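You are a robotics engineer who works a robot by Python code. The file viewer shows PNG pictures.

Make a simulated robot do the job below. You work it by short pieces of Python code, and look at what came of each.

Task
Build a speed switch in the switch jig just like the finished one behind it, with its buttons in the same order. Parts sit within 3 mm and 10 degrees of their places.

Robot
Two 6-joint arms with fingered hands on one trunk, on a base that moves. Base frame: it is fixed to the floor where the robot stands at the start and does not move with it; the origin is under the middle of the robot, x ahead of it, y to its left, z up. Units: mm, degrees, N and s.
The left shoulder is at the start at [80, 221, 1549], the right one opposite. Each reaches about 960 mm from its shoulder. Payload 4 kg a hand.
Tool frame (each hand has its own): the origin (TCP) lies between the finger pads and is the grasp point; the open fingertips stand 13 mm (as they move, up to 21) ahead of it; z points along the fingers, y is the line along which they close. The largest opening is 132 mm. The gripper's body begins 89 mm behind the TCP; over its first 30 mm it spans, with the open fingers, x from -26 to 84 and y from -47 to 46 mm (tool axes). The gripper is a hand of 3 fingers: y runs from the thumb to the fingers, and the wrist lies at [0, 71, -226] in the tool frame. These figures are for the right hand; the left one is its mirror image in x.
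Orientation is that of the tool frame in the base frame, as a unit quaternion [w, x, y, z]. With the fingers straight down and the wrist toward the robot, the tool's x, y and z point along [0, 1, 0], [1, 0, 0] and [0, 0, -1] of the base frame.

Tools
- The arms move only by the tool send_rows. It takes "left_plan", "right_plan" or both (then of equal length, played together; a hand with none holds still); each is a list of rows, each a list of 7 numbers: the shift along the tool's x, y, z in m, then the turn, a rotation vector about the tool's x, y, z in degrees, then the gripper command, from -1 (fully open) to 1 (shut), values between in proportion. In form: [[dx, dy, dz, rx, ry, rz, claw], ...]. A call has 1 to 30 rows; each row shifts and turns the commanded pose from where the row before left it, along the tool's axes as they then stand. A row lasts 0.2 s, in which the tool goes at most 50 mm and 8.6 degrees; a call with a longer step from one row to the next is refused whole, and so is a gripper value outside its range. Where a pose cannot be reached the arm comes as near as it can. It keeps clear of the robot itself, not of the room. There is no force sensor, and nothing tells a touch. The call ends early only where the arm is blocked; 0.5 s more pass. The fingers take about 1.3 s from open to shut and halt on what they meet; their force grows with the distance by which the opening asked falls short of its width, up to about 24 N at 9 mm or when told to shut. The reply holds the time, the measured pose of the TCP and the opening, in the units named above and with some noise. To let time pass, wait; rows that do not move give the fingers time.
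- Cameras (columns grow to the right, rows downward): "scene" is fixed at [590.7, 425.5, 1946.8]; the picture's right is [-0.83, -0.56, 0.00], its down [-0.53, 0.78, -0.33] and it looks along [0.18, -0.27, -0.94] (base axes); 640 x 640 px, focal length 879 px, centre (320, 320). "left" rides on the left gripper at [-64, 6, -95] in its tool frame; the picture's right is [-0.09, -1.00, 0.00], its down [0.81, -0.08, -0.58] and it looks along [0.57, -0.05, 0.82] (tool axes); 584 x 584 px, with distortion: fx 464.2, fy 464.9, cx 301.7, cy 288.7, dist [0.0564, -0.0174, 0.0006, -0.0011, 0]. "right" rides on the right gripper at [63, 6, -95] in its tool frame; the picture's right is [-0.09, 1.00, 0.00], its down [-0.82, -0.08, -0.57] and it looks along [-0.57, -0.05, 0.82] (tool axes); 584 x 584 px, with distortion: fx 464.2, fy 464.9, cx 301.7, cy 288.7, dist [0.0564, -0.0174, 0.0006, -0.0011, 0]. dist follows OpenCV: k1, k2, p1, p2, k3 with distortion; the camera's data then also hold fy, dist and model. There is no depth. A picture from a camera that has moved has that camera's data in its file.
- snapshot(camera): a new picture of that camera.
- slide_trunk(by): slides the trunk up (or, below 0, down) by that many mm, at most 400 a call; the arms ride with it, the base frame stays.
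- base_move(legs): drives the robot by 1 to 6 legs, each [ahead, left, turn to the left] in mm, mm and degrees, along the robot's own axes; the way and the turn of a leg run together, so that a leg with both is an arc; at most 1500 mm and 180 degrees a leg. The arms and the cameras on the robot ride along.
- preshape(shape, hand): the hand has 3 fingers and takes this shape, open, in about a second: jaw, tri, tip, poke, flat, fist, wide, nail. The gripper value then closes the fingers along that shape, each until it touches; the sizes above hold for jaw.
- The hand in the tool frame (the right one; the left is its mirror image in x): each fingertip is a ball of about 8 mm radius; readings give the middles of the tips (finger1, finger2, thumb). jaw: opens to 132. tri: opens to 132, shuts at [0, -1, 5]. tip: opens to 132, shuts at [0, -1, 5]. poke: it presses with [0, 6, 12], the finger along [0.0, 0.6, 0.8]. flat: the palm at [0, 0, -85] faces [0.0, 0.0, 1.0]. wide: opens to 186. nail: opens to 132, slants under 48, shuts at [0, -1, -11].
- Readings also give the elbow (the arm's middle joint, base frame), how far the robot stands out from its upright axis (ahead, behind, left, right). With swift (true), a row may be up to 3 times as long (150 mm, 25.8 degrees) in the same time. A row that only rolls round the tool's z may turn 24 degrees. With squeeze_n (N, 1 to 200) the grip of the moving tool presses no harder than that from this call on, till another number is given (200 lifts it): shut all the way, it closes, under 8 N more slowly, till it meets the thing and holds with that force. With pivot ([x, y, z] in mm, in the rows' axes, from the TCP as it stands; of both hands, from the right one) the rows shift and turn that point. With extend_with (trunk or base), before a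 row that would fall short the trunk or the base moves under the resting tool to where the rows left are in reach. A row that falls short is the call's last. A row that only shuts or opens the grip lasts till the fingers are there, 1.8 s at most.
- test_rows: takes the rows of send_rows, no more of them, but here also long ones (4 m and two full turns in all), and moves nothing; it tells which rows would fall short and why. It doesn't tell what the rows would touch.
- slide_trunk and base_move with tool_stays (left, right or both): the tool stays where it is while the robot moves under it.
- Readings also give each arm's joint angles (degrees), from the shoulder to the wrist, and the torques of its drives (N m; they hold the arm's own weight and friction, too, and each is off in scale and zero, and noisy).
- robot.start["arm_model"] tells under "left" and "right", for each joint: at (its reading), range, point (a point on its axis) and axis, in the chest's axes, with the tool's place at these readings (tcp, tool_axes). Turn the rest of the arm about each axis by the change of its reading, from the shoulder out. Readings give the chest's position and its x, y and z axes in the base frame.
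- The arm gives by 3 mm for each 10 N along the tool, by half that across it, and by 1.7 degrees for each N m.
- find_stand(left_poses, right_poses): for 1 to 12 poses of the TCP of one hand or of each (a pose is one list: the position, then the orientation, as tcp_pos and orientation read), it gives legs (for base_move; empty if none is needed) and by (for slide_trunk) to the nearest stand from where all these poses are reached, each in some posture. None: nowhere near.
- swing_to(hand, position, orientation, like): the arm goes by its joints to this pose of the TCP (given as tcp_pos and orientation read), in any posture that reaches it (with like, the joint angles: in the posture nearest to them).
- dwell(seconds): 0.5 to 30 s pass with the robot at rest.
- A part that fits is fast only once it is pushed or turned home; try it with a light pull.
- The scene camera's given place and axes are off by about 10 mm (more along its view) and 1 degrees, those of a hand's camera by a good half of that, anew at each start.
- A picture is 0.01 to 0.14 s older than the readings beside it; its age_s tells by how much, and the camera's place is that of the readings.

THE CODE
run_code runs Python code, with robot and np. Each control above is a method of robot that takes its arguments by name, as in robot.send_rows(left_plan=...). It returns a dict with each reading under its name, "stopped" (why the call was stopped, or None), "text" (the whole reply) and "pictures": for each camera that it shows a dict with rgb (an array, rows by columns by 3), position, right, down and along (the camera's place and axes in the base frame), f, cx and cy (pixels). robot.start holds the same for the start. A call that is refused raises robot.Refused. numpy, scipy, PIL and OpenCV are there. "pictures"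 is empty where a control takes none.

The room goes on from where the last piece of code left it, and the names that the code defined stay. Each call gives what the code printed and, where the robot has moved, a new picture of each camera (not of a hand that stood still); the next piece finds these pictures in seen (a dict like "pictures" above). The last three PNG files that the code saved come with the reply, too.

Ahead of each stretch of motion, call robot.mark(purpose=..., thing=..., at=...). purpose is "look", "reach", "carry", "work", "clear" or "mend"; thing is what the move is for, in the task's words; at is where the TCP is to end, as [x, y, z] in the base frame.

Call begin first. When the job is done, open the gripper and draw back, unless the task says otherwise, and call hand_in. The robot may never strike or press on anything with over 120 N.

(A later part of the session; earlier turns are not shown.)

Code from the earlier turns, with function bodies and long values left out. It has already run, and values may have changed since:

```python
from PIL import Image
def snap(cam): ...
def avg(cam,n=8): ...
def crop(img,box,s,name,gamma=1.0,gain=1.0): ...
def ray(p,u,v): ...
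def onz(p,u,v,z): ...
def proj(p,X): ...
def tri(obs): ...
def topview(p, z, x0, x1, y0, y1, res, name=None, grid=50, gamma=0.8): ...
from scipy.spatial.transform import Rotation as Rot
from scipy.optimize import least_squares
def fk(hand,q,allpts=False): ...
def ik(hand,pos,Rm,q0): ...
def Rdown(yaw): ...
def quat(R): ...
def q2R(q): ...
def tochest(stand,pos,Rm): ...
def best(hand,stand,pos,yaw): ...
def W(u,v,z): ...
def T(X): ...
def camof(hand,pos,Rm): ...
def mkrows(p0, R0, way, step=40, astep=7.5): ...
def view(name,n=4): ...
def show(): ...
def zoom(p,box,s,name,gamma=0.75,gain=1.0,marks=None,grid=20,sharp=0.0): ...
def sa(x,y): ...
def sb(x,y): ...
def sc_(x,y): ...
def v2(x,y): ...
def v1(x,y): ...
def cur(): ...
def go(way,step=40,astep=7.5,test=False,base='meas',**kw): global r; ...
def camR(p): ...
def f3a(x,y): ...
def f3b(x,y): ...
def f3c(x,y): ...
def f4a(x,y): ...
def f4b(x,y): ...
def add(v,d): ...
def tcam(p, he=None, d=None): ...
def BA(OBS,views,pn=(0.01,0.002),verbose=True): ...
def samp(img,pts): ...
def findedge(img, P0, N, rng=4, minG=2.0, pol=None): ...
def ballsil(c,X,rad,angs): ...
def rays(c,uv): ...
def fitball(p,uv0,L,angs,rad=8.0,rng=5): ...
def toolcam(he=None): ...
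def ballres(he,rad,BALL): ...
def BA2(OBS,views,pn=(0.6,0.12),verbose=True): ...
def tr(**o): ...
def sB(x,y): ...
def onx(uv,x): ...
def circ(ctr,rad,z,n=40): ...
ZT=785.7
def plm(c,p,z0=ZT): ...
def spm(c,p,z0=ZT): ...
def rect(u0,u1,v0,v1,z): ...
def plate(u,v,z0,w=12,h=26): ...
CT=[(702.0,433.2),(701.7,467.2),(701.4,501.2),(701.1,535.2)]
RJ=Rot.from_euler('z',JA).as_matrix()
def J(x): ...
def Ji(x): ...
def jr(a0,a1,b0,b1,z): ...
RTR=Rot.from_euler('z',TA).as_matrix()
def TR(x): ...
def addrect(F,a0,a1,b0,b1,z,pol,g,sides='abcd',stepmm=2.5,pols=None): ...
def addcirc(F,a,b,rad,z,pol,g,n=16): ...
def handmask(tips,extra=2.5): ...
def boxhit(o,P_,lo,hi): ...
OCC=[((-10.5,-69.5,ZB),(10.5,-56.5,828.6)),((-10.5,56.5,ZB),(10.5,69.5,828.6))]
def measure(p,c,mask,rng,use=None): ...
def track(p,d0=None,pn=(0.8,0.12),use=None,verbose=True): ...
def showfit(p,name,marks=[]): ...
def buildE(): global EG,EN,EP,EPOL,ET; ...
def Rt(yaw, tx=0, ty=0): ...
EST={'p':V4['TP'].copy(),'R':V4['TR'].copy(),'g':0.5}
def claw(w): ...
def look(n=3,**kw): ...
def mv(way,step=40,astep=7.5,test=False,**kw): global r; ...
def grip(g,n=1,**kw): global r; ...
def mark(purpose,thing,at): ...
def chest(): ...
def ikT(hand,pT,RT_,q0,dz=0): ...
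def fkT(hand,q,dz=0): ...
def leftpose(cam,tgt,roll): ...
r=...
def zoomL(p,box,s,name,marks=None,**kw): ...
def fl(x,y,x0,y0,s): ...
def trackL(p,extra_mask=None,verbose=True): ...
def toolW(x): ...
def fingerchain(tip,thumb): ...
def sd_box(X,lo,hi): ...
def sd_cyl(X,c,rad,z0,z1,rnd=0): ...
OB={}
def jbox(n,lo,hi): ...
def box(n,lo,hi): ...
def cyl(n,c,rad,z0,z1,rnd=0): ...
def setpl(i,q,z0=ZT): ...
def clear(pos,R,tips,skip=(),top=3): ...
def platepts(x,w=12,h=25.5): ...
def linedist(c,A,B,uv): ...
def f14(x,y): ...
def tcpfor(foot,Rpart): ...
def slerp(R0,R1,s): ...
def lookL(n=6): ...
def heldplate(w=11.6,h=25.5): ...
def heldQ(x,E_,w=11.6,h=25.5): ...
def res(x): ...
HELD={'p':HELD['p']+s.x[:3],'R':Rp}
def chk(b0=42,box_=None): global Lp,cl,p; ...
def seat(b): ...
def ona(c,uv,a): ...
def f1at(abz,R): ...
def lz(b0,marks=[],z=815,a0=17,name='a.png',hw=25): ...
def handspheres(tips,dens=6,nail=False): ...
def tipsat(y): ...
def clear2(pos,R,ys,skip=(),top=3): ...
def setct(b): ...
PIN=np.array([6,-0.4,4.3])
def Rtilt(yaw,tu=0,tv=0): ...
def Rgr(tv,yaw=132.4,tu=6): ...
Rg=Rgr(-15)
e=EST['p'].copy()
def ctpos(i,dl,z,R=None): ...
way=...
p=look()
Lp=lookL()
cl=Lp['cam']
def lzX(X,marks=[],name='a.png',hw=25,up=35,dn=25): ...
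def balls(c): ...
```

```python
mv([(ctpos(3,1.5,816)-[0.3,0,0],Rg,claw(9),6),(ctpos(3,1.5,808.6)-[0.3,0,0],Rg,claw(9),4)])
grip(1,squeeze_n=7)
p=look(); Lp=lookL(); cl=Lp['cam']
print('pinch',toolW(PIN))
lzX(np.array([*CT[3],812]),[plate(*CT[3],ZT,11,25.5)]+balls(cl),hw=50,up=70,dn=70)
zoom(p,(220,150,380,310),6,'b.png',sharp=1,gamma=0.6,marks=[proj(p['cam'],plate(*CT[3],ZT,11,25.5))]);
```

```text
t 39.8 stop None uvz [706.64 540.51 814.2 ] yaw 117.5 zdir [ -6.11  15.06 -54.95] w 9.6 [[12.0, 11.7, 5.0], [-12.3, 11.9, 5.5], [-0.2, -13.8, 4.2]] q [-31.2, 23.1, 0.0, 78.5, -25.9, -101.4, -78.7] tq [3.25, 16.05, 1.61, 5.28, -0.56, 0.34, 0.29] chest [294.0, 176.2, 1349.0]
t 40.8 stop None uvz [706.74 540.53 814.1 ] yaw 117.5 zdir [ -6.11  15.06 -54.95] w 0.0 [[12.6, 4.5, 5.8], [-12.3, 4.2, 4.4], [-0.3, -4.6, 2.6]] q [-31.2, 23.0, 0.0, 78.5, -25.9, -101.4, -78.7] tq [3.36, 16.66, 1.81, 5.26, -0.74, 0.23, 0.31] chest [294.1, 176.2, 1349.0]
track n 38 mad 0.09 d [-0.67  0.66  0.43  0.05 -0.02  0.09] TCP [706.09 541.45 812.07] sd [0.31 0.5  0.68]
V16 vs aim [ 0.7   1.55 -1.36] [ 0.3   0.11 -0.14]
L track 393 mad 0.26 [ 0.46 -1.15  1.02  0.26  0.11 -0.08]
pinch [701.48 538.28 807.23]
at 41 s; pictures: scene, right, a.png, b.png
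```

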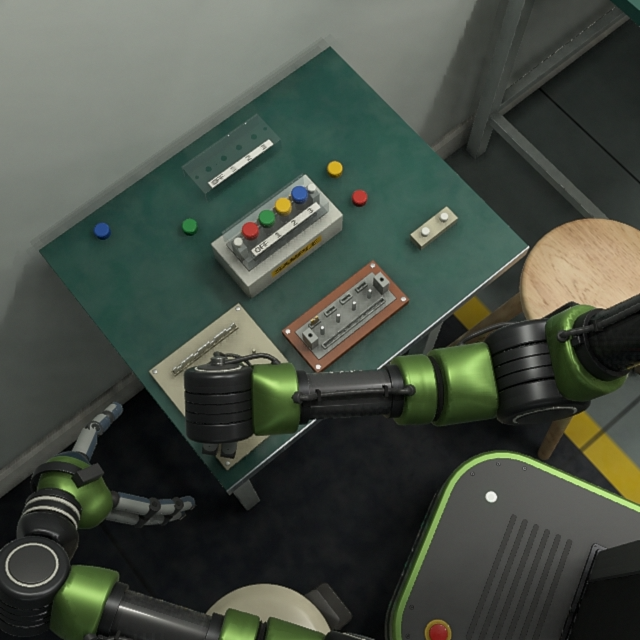

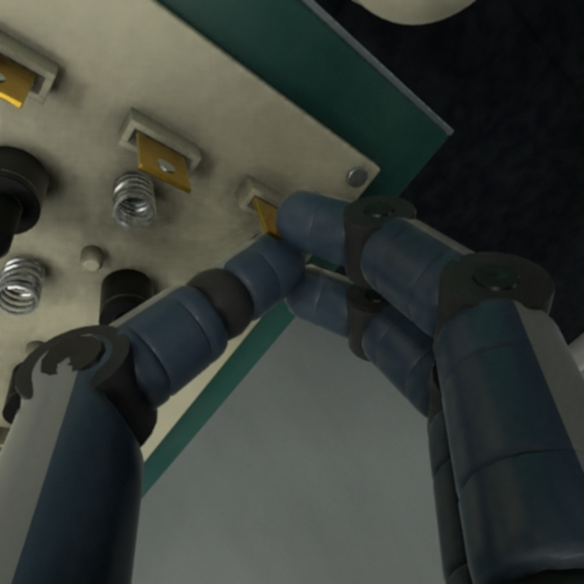

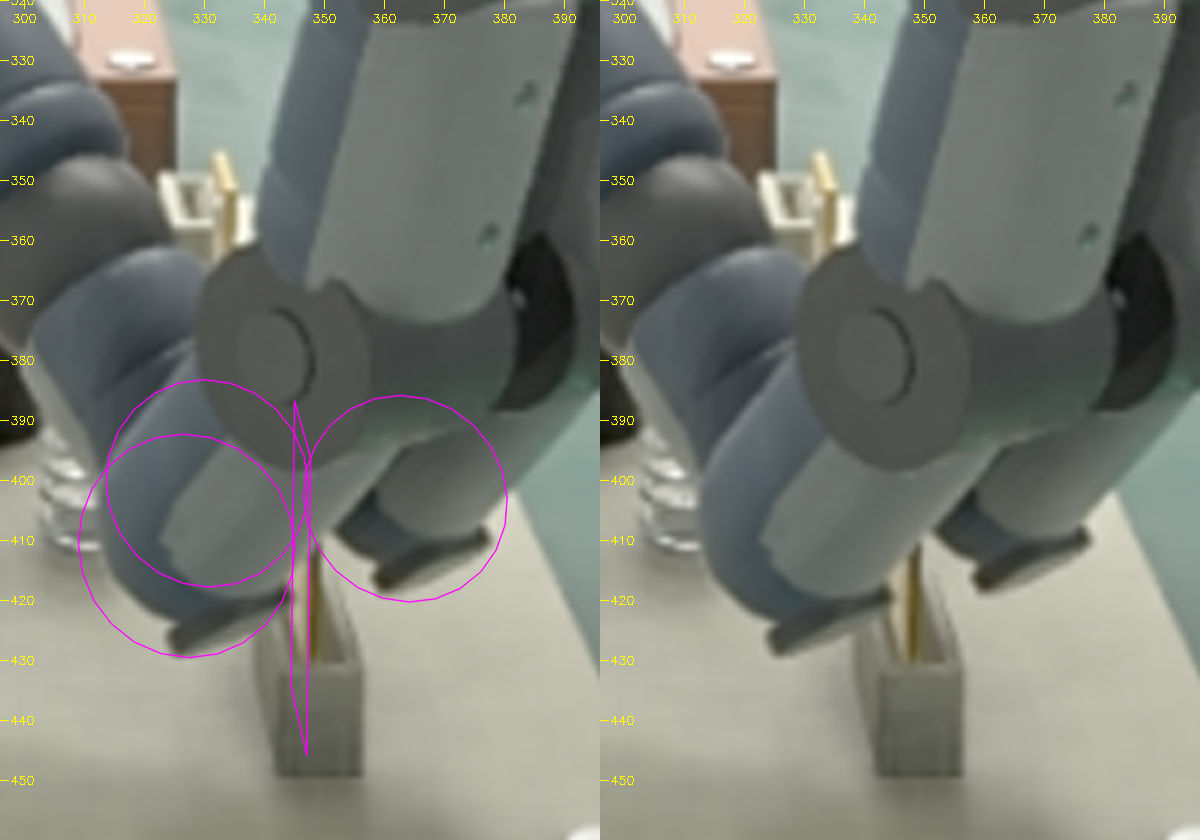

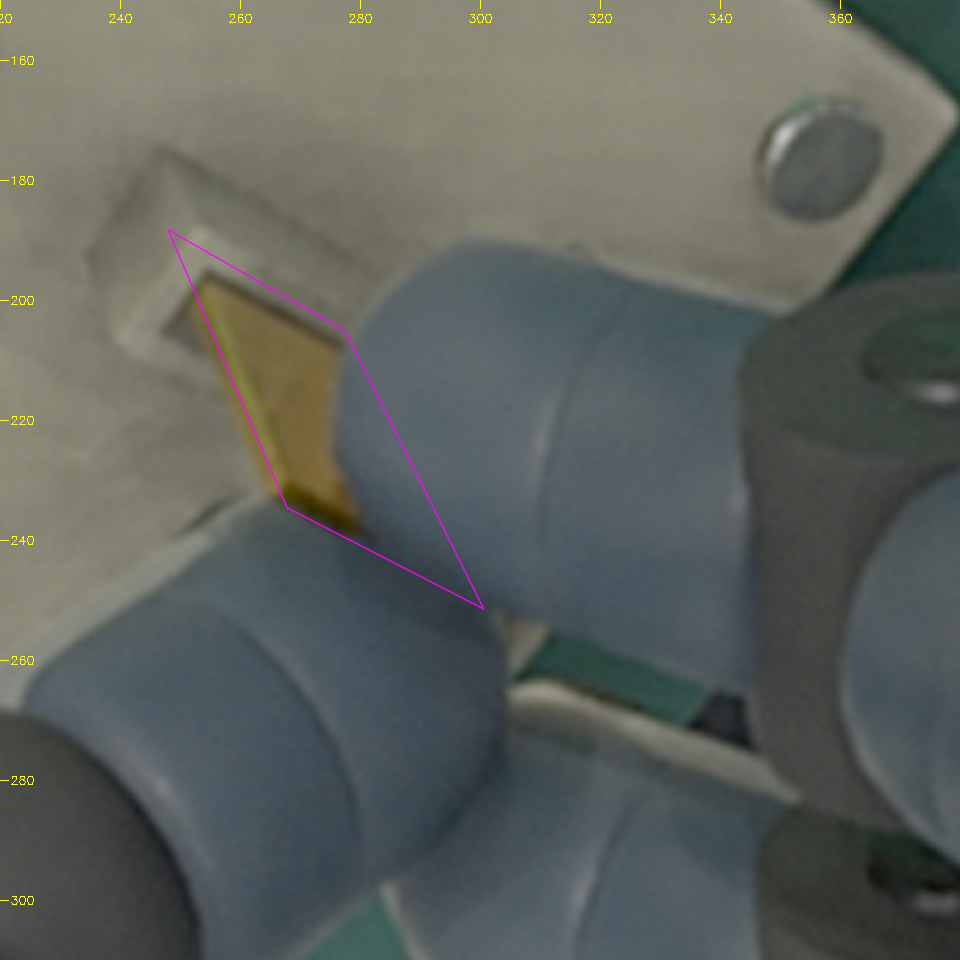

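```python
import warnings; warnings.filterwarnings('ignore')
def measure(p,c,mask,rng,use=None):
    uv=np.nan_to_num(proj(c,EP),nan=-99,posinf=-99,neginf=-99).clip(-999,999); fr=(EP-c['position'])@c['along']/np.linalg.norm(EP-c['position'],axis=1)>0.7
    vis=fr&(uv>8).all(1)&(uv<575).all(1)
    if use is not None: vis&=use
    iu=np.clip(uv.round().astype(int),0,583); vis&=mask[iu[:,1],iu[:,0]]==0
    for lo,hi in OCC: vis&=~boxhit(Ji(c['position']),Ji(EP),np.array(lo),np.array(hi))
    dv=c['position']-EP; f=(dv*EN).sum(1)/dv[:,2]
    wall=np.array([g.startswith(('slot','barslot')) for g in EG]); vis&=~(wall&(f>0.0)&(f<0.3))
    wall=np.array([g.startswith(('jig',)) for g in EG]); vis&=~(wall&(f>0.02)&(f<0.1))
    idx=np.where(vis)[0]
    t=proj(c,EP[idx]+ET[idx]*0.2)-uv[idx]; t/=np.linalg.norm(t,axis=1)[:,None]; n=np.stack([t[:,1],-t[:,0]],1)
    n*=np.sign(((proj(c,EP[idx]+EN[idx]*0.2)-uv[idx])*n).sum(1))[:,None]
    o=np.zeros(len(idx));ok=np.zeros(len(idx),bool)
    for pol in {tuple(x) for x in EPOL[idx]}:
        s=(EPOL[idx]==pol).all(1); o[s],_,ok[s]=findedge(p['rgb'],uv[idx][s],n[s],rng,2.5,pol)
    return idx[ok],(uv[idx]+o[:,None]*n)[ok],n[ok]
track(p); EST['p'],EST['R']=p['TP'].copy(),p['TR'].copy(); print(toolW(PIN))
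def hold(foot,Rp=np.eye(3)):
    global HELD,HOBS
    HELD={'p':(np.array(foot,float)-EST['p'])@EST['R'],'R':EST['R'].T@Rp}; HOBS=[]
hold([*CT[3],ZT],RTR)
e=EST['p'].copy()
mark('carry','second contact to the right end slot',J((17,-42,828)))
mv([(e+[-0.7,0.7,10],EST['R'],1,5),(e+[-0.7,0.7,42],EST['R'],1,16)])
p=look(); Lp=lookL(); cl=Lp['cam']
def hz(hw=35):
    H=heldplate(12,25.5); lzX(H[:4].mean(0),[H],hw=hw,up=hw,dn=int(hw*1.3))
    a=zoom(p,(230,165,330,265),6,None,sharp=1,gamma=0.6,marks=[proj(p['cam'],H)],grid=10); b=zoom(p,(230,165,330,265),6,None,sharp=1,gamma=0.6,grid=10); Image.fromarray(np.hstack([a,b])).save('b.png')
hz()
```

```text
track n 68 mad 0.13 d [-0.48  0.72  0.39  0.05 -0.02  0.09] TCP [706.29 541.5  812.03] sd [0.25 0.5  0.67]
[701.69 538.34 807.18]
t 42.3 stop None uvz [707.75 539.58 854.7 ] yaw 117.6 zdir [ -5.97  15.01 -54.98] w 0.0 [[12.6, 4.5, 5.8], [-12.3, 4.2, 4.4], [-0.3, -4.6, 2.6]] q [-31.1, 23.9, 0.0, 84.3, -26.6, -107.2, -81.7] tq [3.84, 16.99, 1.74, 5.53, -0.6, 0.24, 0.21] chest [294.0, 176.2, 1349.0]
track n 51 mad 0.25 d [-0.63  0.05 -0.18 -0.    0.04  0.02] TCP [706.   539.94 854.68] sd [0.34 0.48 0.71]
V17 vs aim [ 0.41 -2.26  0.66] [ 0.07 -0.09  0.04]
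L track 397 mad 0.30 [ 0.74 -0.7   1.1   0.24  0.17 -0.1 ]
at 42 s; pictures: scene, right, a.png, b.png
```

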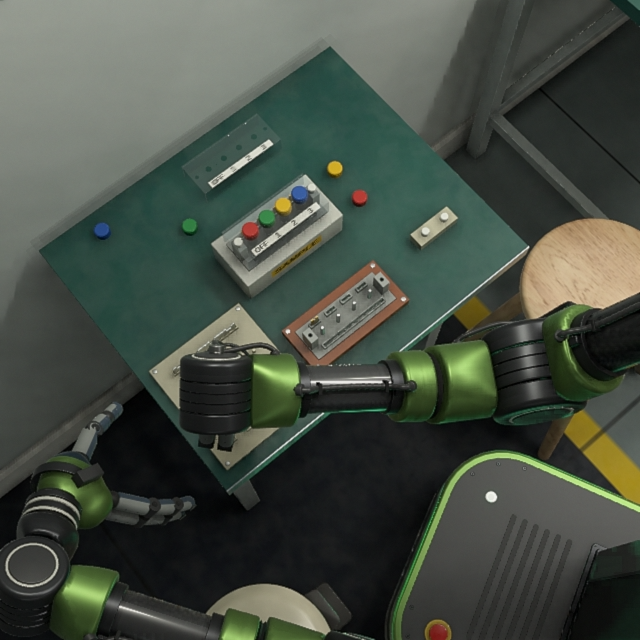

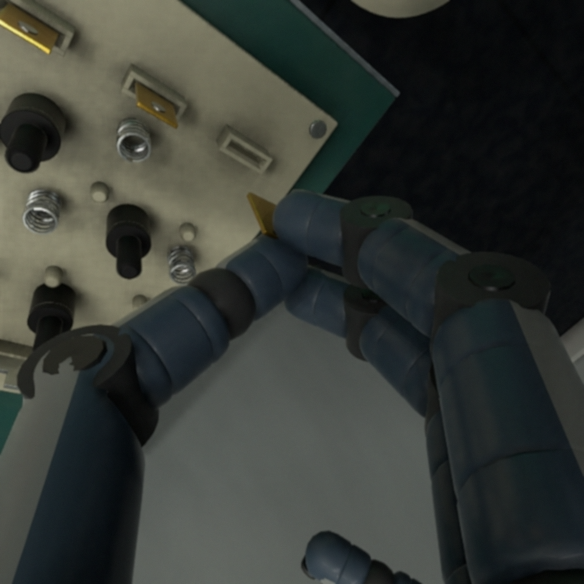

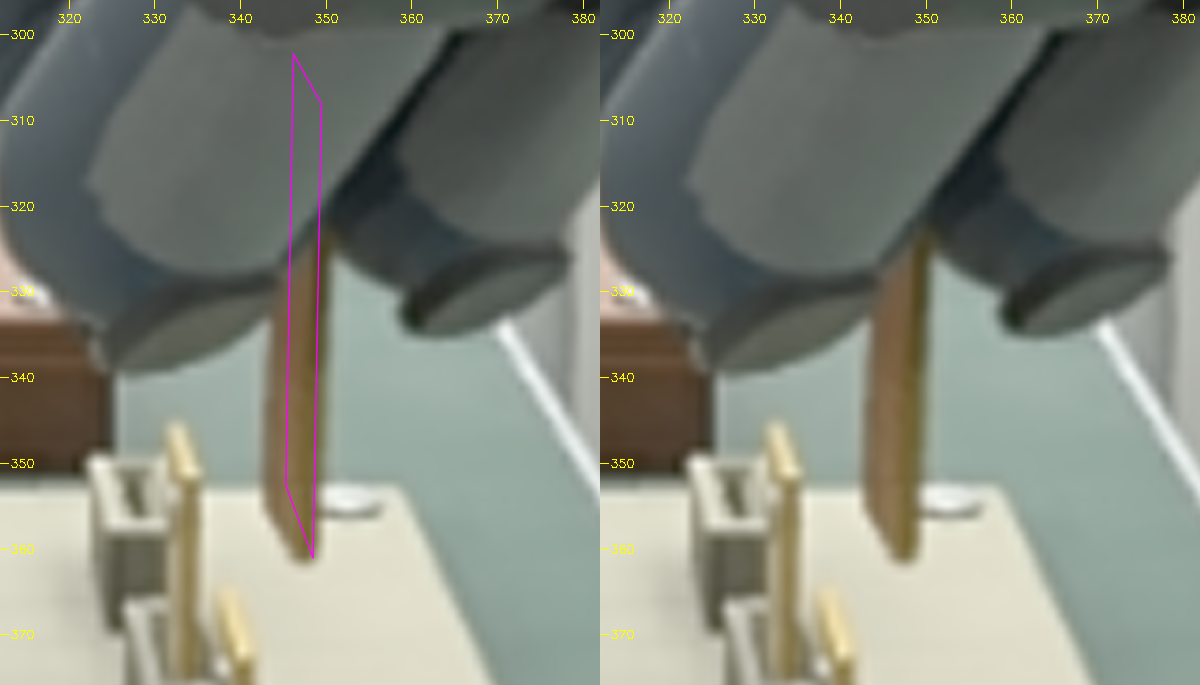

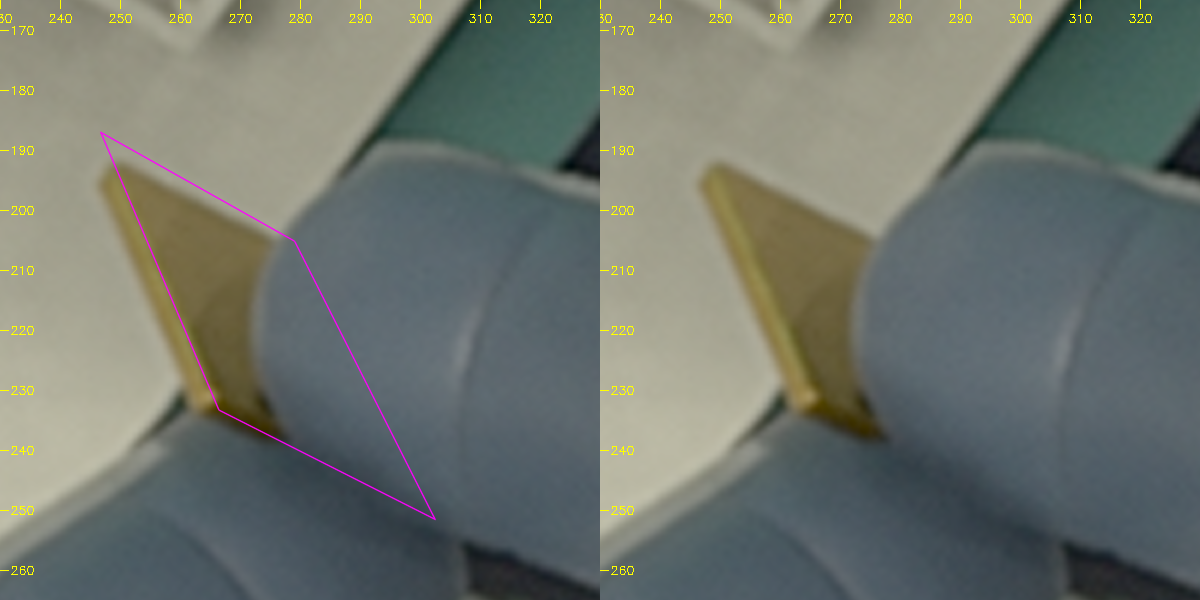

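```python
def fitplate(robs,lobs,prior=(1.2,5),w=11.7,h=25.3):
    # robs: (kind,args,uv) in the right picture ; lobs: (Lpic,kind,args,uv in the turned left picture)
    global HELD
    tcm=toolcam()
    def one(c,F,kind,a,uv,sg):
        if kind=='pt': return (proj(c,F(a))-uv)/sg
        return [linedist(c,F(a[0]),F(a[1]),uv)/sg]
    def res(x):
        Rp=HELD['R']@Rot.from_rotvec(np.radians(x[3:6])).as_matrix()
        piv=np.array([0,0,21.]); o=HELD['p']+HELD['R']@piv+x[:3]-Rp@piv
        Ft=lambda a:o+Rp@(np.array(a)*[0.6,w/2,h])
        out=[one(tcm,Ft,k,a,np.array(uv),0.6) for k,a,uv in robs]
        for L_,k,a,uv in lobs: out.append(one(L_['cam'],lambda a:L_['EST']['p']+L_['EST']['R']@Ft(a),k,a,583-np.array(uv),0.5))
        res.o,res.R=o,Rp
        return np.concatenate(out+[x[:3]/prior[0],x[3:]/prior[1]])
    s=least_squares(res,np.zeros(6)); print('fit',s.x,s.fun.round(1)); res(s.x)
    HELD={'p':res.o,'R':res.R}
NE=((0,1,0),(0,1,1)); FE=((0,-1,0),(0,-1,1))
robs=[('pt',(0,-1,0),(248.3,193.5)),('pt',(0,-1,1),(264,232.5)),('ln',((-1,-1,0),(-1,1,0)),(275,205.3)),('ln',((0,-1,1),(0,1,1)),(276,237.5))]
lobs=[(Lp,'ln',NE,(349.3,326)),(Lp,'pt',(0,1,0),(347.6,361.3)),(Lp,'ln',FE,(345.4,333)),(Lp,'pt',(0,-1,0),(344,354.5))]
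H0=dict(HELD)
fitplate(robs,lobs); print(heldplate()); hz()
Rc=RJ@Rot.from_euler('y',4,degrees=True).as_matrix()
pos,R=tcpfor(J((17,-42,799.5)),Rc); print(clear(pos,R,r['right_fingertips']),np.degrees(Rot.from_matrix(R@EST['R'].T).as_rotvec()),ikT('right',pos+[0,0,40],R,r['right_joint angles']))
```

```text
fit [-0.01 -0.14 -0.11  4.61 -2.58  2.38] [ 1.3 -1.3  0.9 -0.8  1.4 -0.3  0.6  0.8  1.   2.4  1.8  0.3 -0.  -0.1 -0.1  0.9 -0.5  0.5]
[[702.16 529.49 828.04]
 [701.56 541.04 828.97]
 [700.44 538.93 854.36]
 [701.03 527.38 853.43]
 [702.16 529.49 828.04]]
[(0.1, 'post-42'), (5.9, 'slot-42'), (9.4, 'slot-14')] [-4.81  6.63 -2.26] (array([  -1.34,    8.64,    0.  ,  107.47,  -25.55, -110.78, -113.21]), np.float64(3.689117497701103e-13))
at 42 s; pictures: a.png, b.png
```

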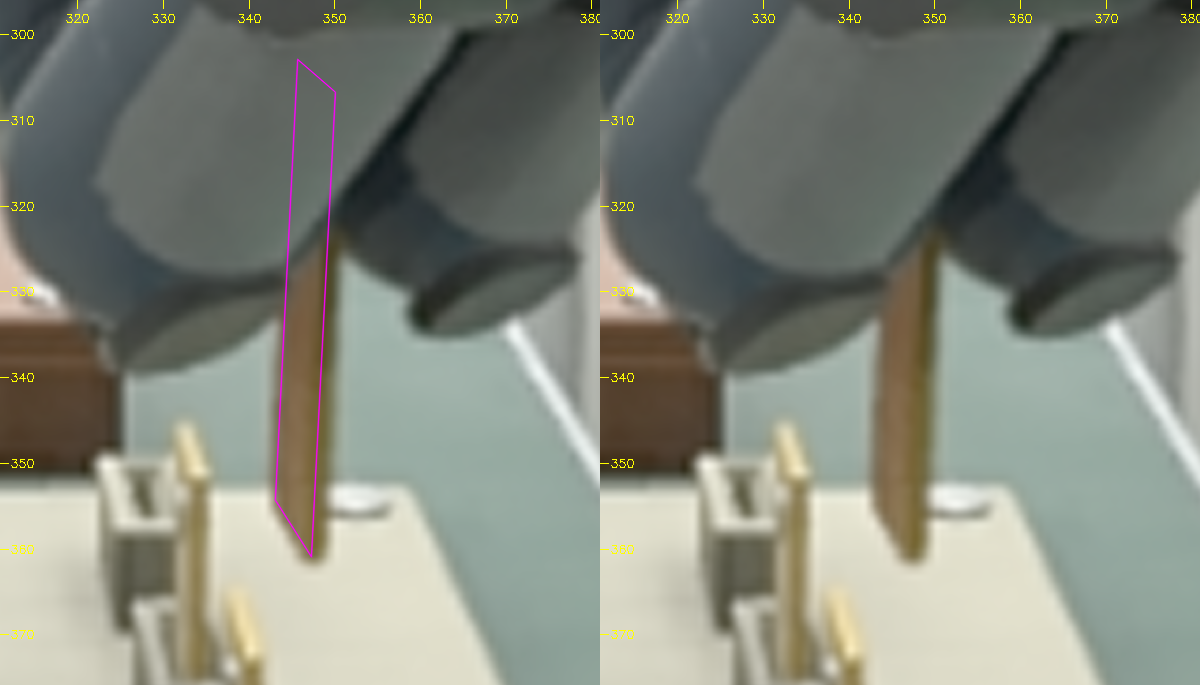

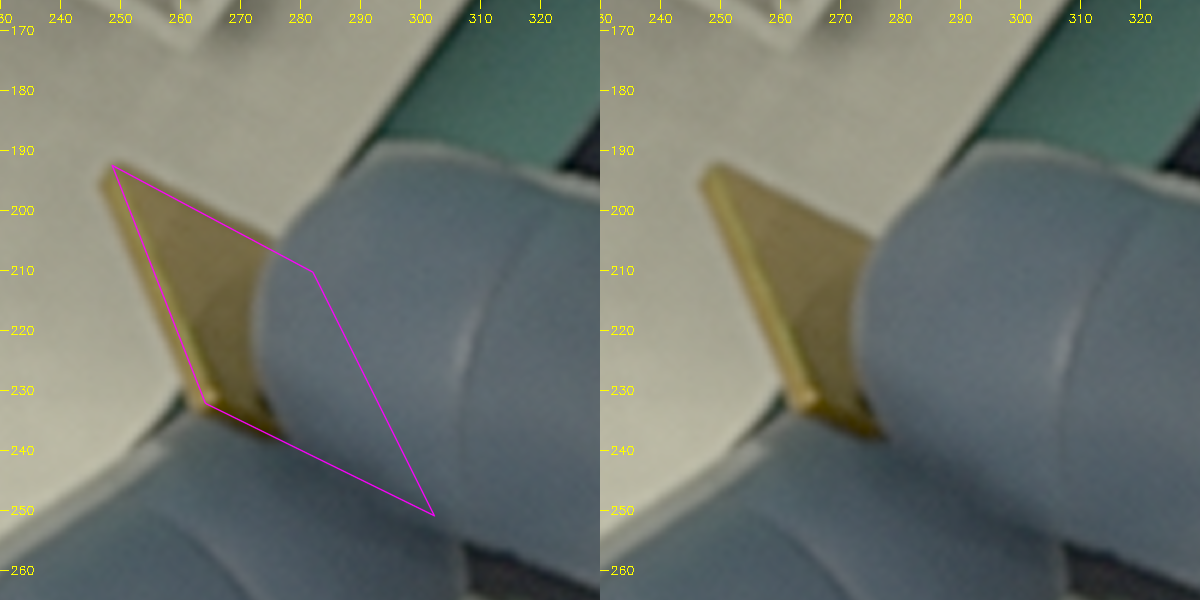

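```python
Rc=RJ@Rot.from_euler('xy',[1.5,3.5],degrees=True).as_matrix()
pos,R=tcpfor(J((17,-42,810.5)),Rc)
e=EST['p'].copy()
way=[((712,505,864),slerp(EST['R'],R,0.15),1),((pos[0],pos[1]+22,864),R,1),((pos[0],pos[1]+2,853),R,1,25),((pos[0],pos[1],845),R,1,10),(pos,R,1,5)]
mv(way)
p=look(); Lp=lookL(); cl=Lp['cam']
def hz(b0=None,hw=22):
    H=heldplate(11.7,25.3); Hj=Ji(H); print('foot',(Hj[0]+Hj[1])/2,'top',(Hj[2]+Hj[3])/2)
    mk=[H]+([jr(15,19,b0-7.5,b0+7.5,804.7)] if b0 is not None else [])
    lzX(H[:4].mean(0),mk,hw=hw,up=hw,dn=int(hw*1.3))
    a=zoom(p,(220,150,320,260),6,None,sharp=1,gamma=0.6,marks=[proj(p['cam'],m) for m in mk],grid=10); b=zoom(p,(220,150,320,260),6,None,sharp=1,gamma=0.6,grid=10); Image.fromarray(np.hstack([a,b])).save('b.png')
hz(-42)
```

```text
t 44.9 stop None uvz [763.85 269.64 838.4 ] yaw 113.4 zdir [-11.4   12.16 -54.82] w 0.0 [[12.6, 4.5, 5.8], [-12.3, 4.2, 4.4], [-0.3, -4.6, 2.6]] q [-0.8, 6.3, 0.0, 106.0, -23.7, -106.1, -111.2] tq [3.81, 11.1, 1.66, 5.12, -0.53, 0.33, 0.21] chest [294.8, 176.0, 1348.7]
track n 309 mad 0.21 d [ 0.54 -0.35  0.1  -0.05  0.09  0.06] TCP [764.82 269.83 836.65] sd [0.15 0.12 0.18]
V18 vs aim [0.28 1.57 0.89] [-0.21  0.17  0.31]
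L track 516 mad 0.27 [ 0.84 -0.71  0.96  0.24  0.18 -0.11]
foot [ 17.25 -40.56 811.43] top [ 18.87 -41.12 836.68]
at 45 s; pictures: scene, right, a.png, b.png
```

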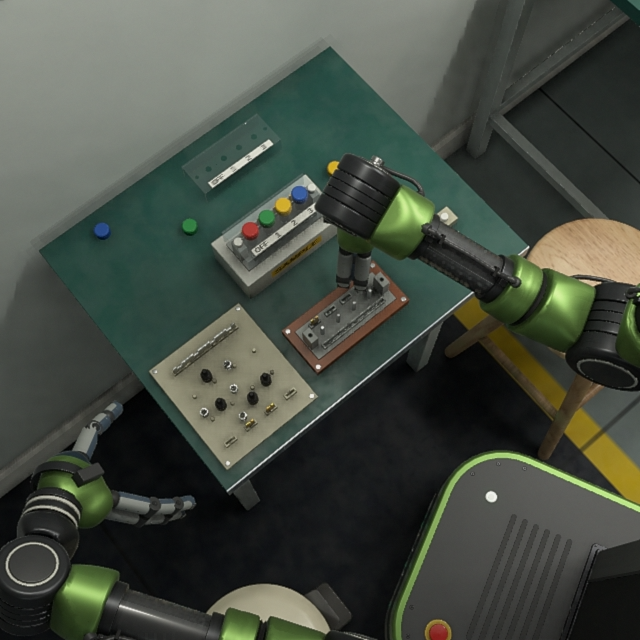

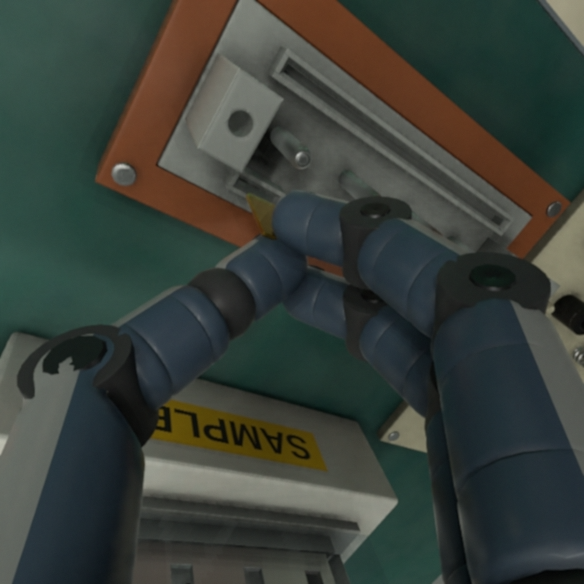

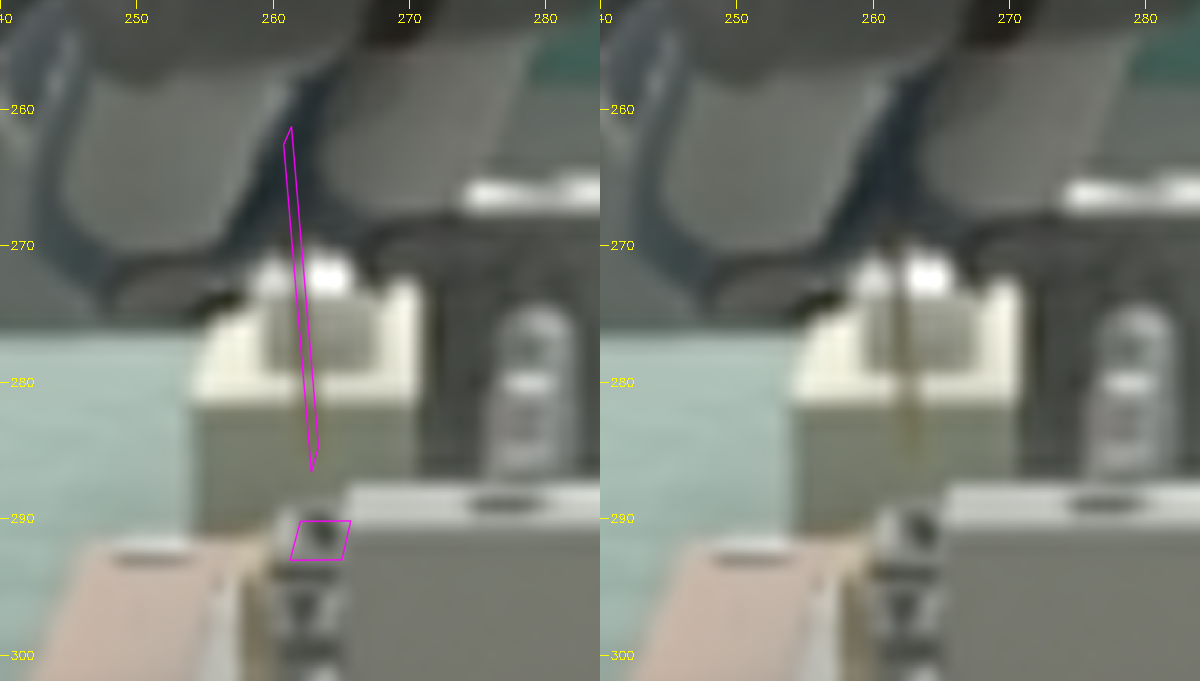

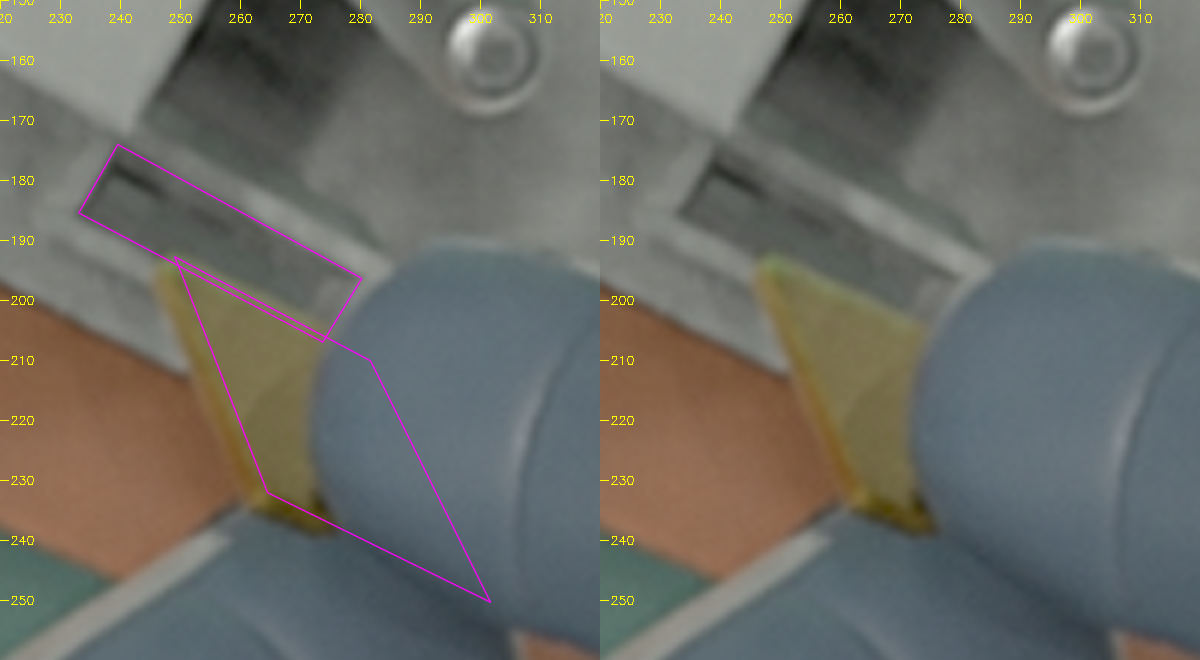

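```python
e=EST['p'].copy(); R=EST['R'].copy()
mv([(e+[-0.2,-1.1,-3],R,1,2),(e+[-0.2,-1.1,-6.5],R,1,2),(e+[-0.1,-1.1,-11.6],R,1,2)])
p=look(); Lp=lookL(); cl=Lp['cam']; hz(-42); print(clear(EST['p'],EST['R'],r['right_fingertips']))
```

```text
t 47.2 stop None uvz [767.73 269.21 825.4 ] yaw 113.4 zdir [-11.4   12.16 -54.82] w 0.0 [[12.6, 4.5, 5.8], [-12.3, 4.2, 4.4], [-0.3, -4.6, 2.6]] q [-0.5, 6.0, 0.0, 104.4, -23.5, -104.3, -110.7] tq [2.81, 10.19, 1.71, 5.91, -0.68, 0.37, 0.37] chest [294.8, 176.1, 1348.7]
track n 274 mad 0.27 d [-0.35  0.8  -0.2  -0.12 -0.05  0.09] TCP [766.54 268.83 825.5 ] sd [0.13 0.1  0.18]
V19 vs aim [1.82 0.1  0.45] [-0.03 -0.14 -0.09]
L track 513 mad 0.27 [ 0.87 -0.69  1.1   0.25  0.19 -0.12]
foot [ 19.02 -41.57 800.27] top [ 20.58 -42.12 825.51]
[(2.0, 'post-42'), (6.7, 'slot-42'), (10.0, 'pillarR')]
at 47 s; pictures: scene, right, a.png, b.png
```

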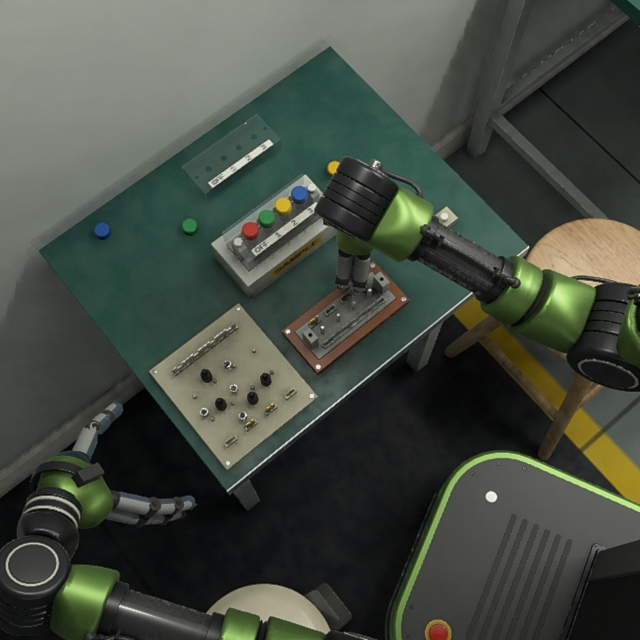

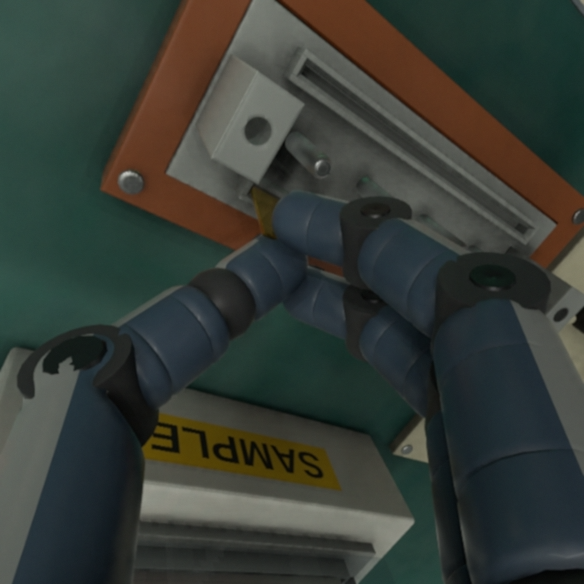

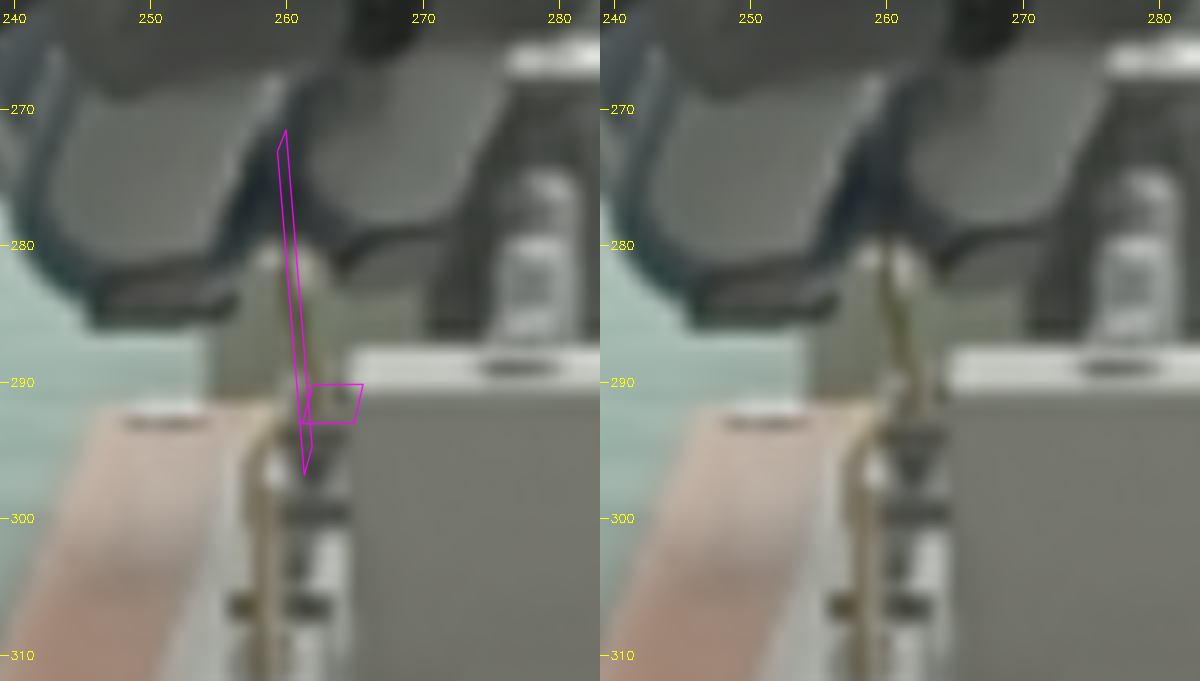

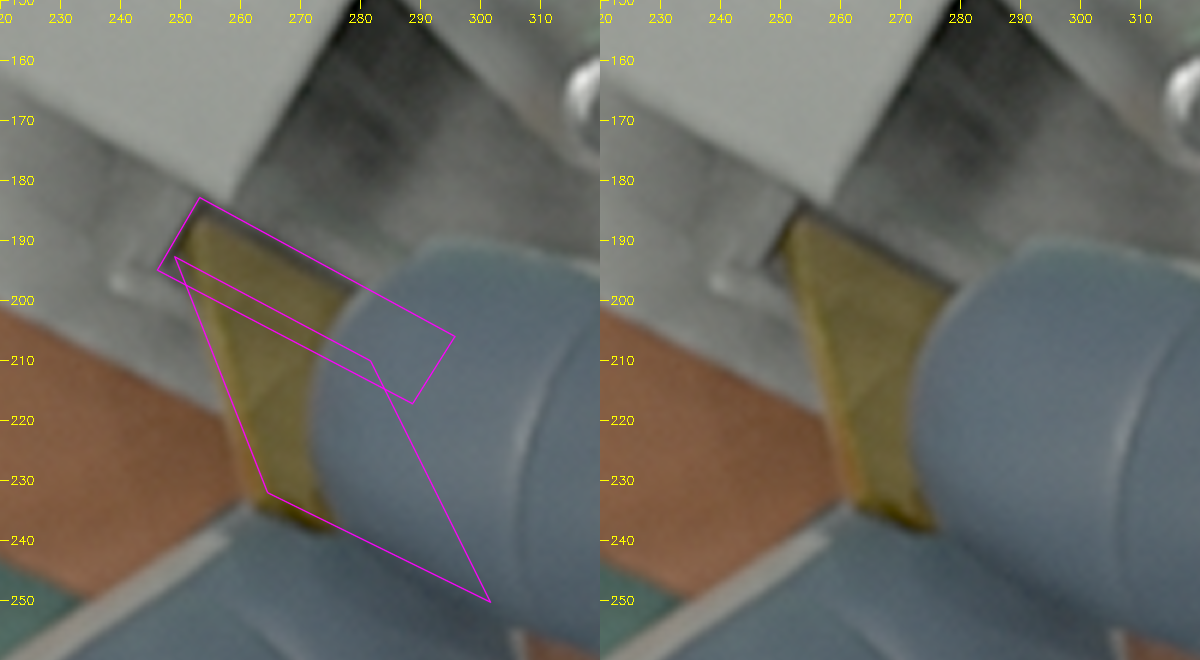

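```python
e=EST['p'].copy(); R=EST['R'].copy()
mv([(e+[-0.8,-0.2,-2],R,1,1.2)])
e=EST['p'].copy()
mark('clear','second contact',e+[0,0,28])
mv([(e,R,claw(4)),(e+[0.8,0,0],R,claw(4)),(e+[1.5,0,2],R,claw(4)),(e+[1.5,0,28],R,claw(7),9)])
p=look(); Lp=lookL(); cl=Lp['cam']
lz(0,[seat(42),seat(-42)])
def rz(X,marks=[],name='b.png',hw=50,c=None):
    c=c or p['cam']; u0,v0=np.round(proj(c,X)); bx=(u0-hw,v0-hw,u0+hw,v0+hw); s=300/hw
    a=zoom(c,bx,s,None,grid=10 if hw<70 else 20,sharp=1,marks=[proj(c,m) if np.shape(m)[-1]==3 else m for m in marks],gamma=0.6); b=zoom(c,bx,s,None,grid=10 if hw<70 else 20,gamma=0.6,sharp=1); Image.fromarray(np.hstack([a,b])).save(name)
rz(J((17,-42,812)),[seat(-42)])
```

```text
t 48.1 stop None uvz [765.18 269.72 823.7 ] yaw 113.4 zdir [-11.3   12.21 -54.83] w 0.0 [[12.6, 4.5, 5.8], [-12.3, 4.2, 4.4], [-0.3, -4.6, 2.6]] q [-0.6, 5.9, 0.0, 104.3, -23.4, -104.0, -110.5] tq [3.08, 10.88, 0.24, 5.37, -0.37, 0.46, 0.15] chest [294.9, 176.0, 1348.7]
t 50.5 stop None uvz [766.04 267.15 852.5 ] yaw 113.4 zdir [-11.3   12.21 -54.83] w 6.6 [[11.8, 12.5, 5.0], [-12.6, 11.7, 5.7], [-0.5, -13.0, 5.5]] q [-0.4, 7.0, 0.0, 107.8, -24.0, -108.2, -112.6] tq [2.5, 12.1, 1.18, 4.99, -0.51, 0.21, 0.12] chest [294.9, 176.1, 1348.7]
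track n 335 mad 0.25 d [ 1.74 -0.44 -0.06 -0.07 -0.02 -0.  ] TCP [766.2  267.45 851.83] sd [0.17 0.14 0.22]
V20 vs aim [-1.04 -1.18  0.33] [-0.01  0.01 -0.06]
L track 515 mad 0.26 [ 0.77 -0.8   0.99  0.25  0.16 -0.11]
at 50 s; pictures: scene, right, a.png, b.png
```

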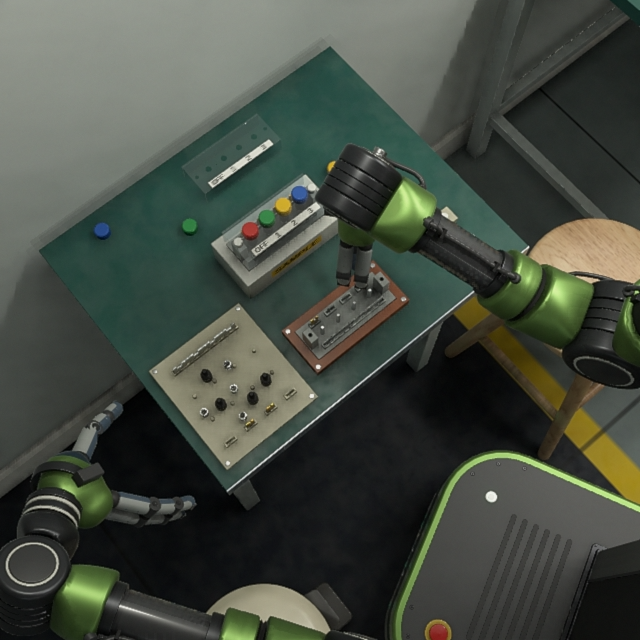

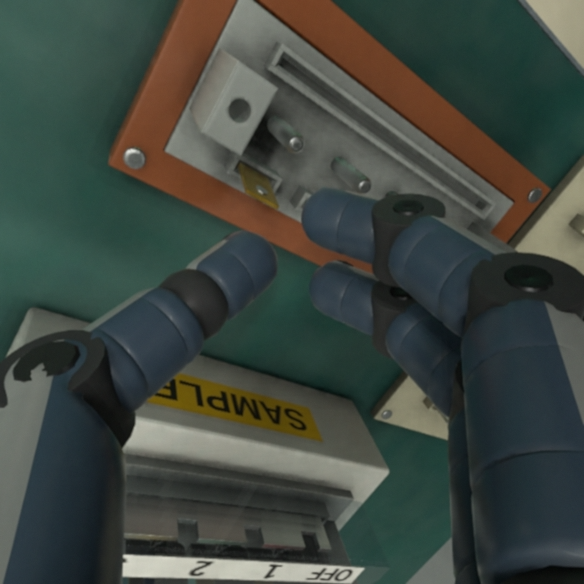

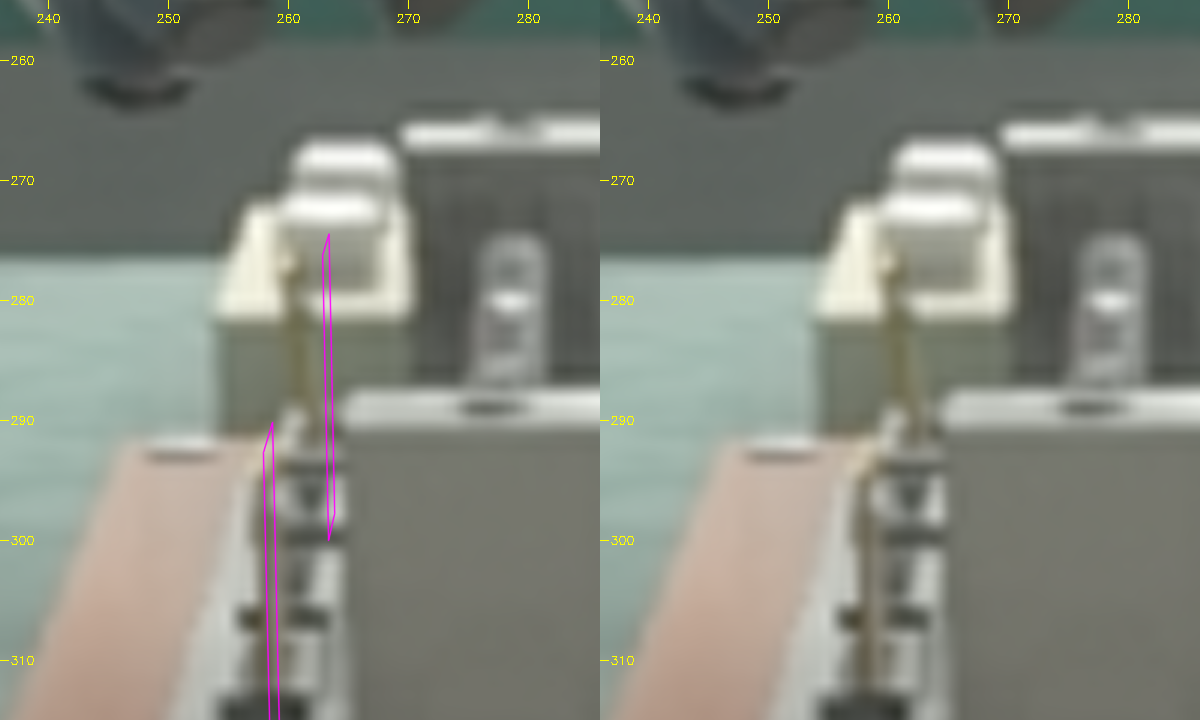

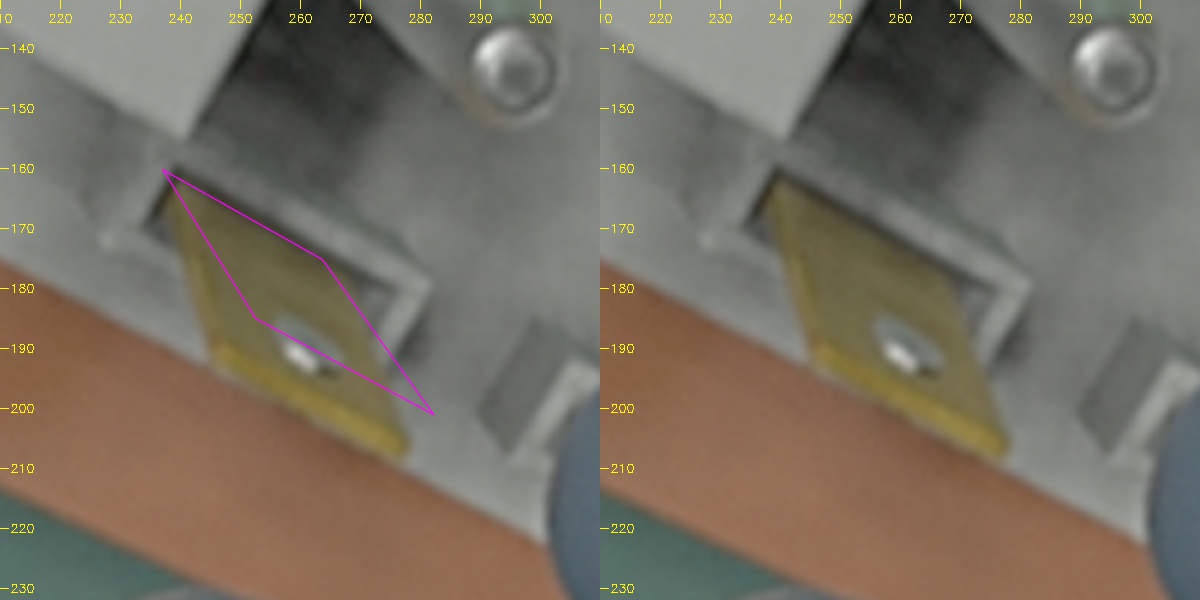

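```python
tips=np.array(r['right_fingertips']); TH_=np.array([0,-13.0,4.3]); R=EST['R'].copy()
def that(abz): return J(abz)-R@TH_
for q in [(30.5,-40,823),(25.6,-40,823),(25.6,-41,823),(25.6,-39,823)]: print(q,clear(that(q),R,tips))
mark('mend','second contact, leaning in its slot',that((25.6,-40,823)))
mv([(that((31.5,-40,835)),R,claw(7),8),(that((31.5,-40,824)),R,claw(7),5),(that((27.3,-40,823)),R,claw(7),1.5)])
p=look(); Lp=lookL(); cl=Lp['cam']; print('thumb',Ji(toolW(TH_)))
lz(-14,[seat(42),seat(-42)]); rz(J((17,-42,812)),[seat(-42)])
```

```text
(30.5, -40, 823) [(6.9, 'post-42'), (7.0, 'post-14'), (8.9, 'slot-42')]
(25.6, -40, 823) [(5.4, 'post-14'), (5.9, 'post-42'), (7.6, 'slot-42')]
(25.6, -41, 823) [(5.1, 'post-42'), (6.3, 'post-14'), (7.6, 'slot-42')]
(25.6, -39, 823) [(4.6, 'post-14'), (6.7, 'post-42'), (7.6, 'slot-42')]
t 52.7 stop None uvz [761.93 273.66 830.2 ] yaw 113.4 zdir [-11.3   12.21 -54.83] w 6.6 [[11.8, 12.5, 5.0], [-12.6, 11.7, 5.7], [-0.5, -13.0, 5.5]] q [-1.6, 5.7, 0.0, 105.5, -23.7, -105.4, -110.1] tq [3.4, 11.37, 1.8, 5.92, -0.59, 0.38, 0.3] chest [294.9, 176.0, 1348.7]
track n 346 mad 0.31 d [ 1.92 -0.51 -0.   -0.1   0.11  0.01] TCP [760.73 274.27 830.07] sd [0.13 0.11 0.18]
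V21 vs aim [ 0.14  1.21 -0.81] [-0.01  0.02  0.03]
L track 514 mad 0.27 [ 0.72 -0.76  0.97  0.24  0.16 -0.11]
thumb [ 27.45 -38.79 822.19]
at 53 s; pictures: scene, right, a.png, b.png
```

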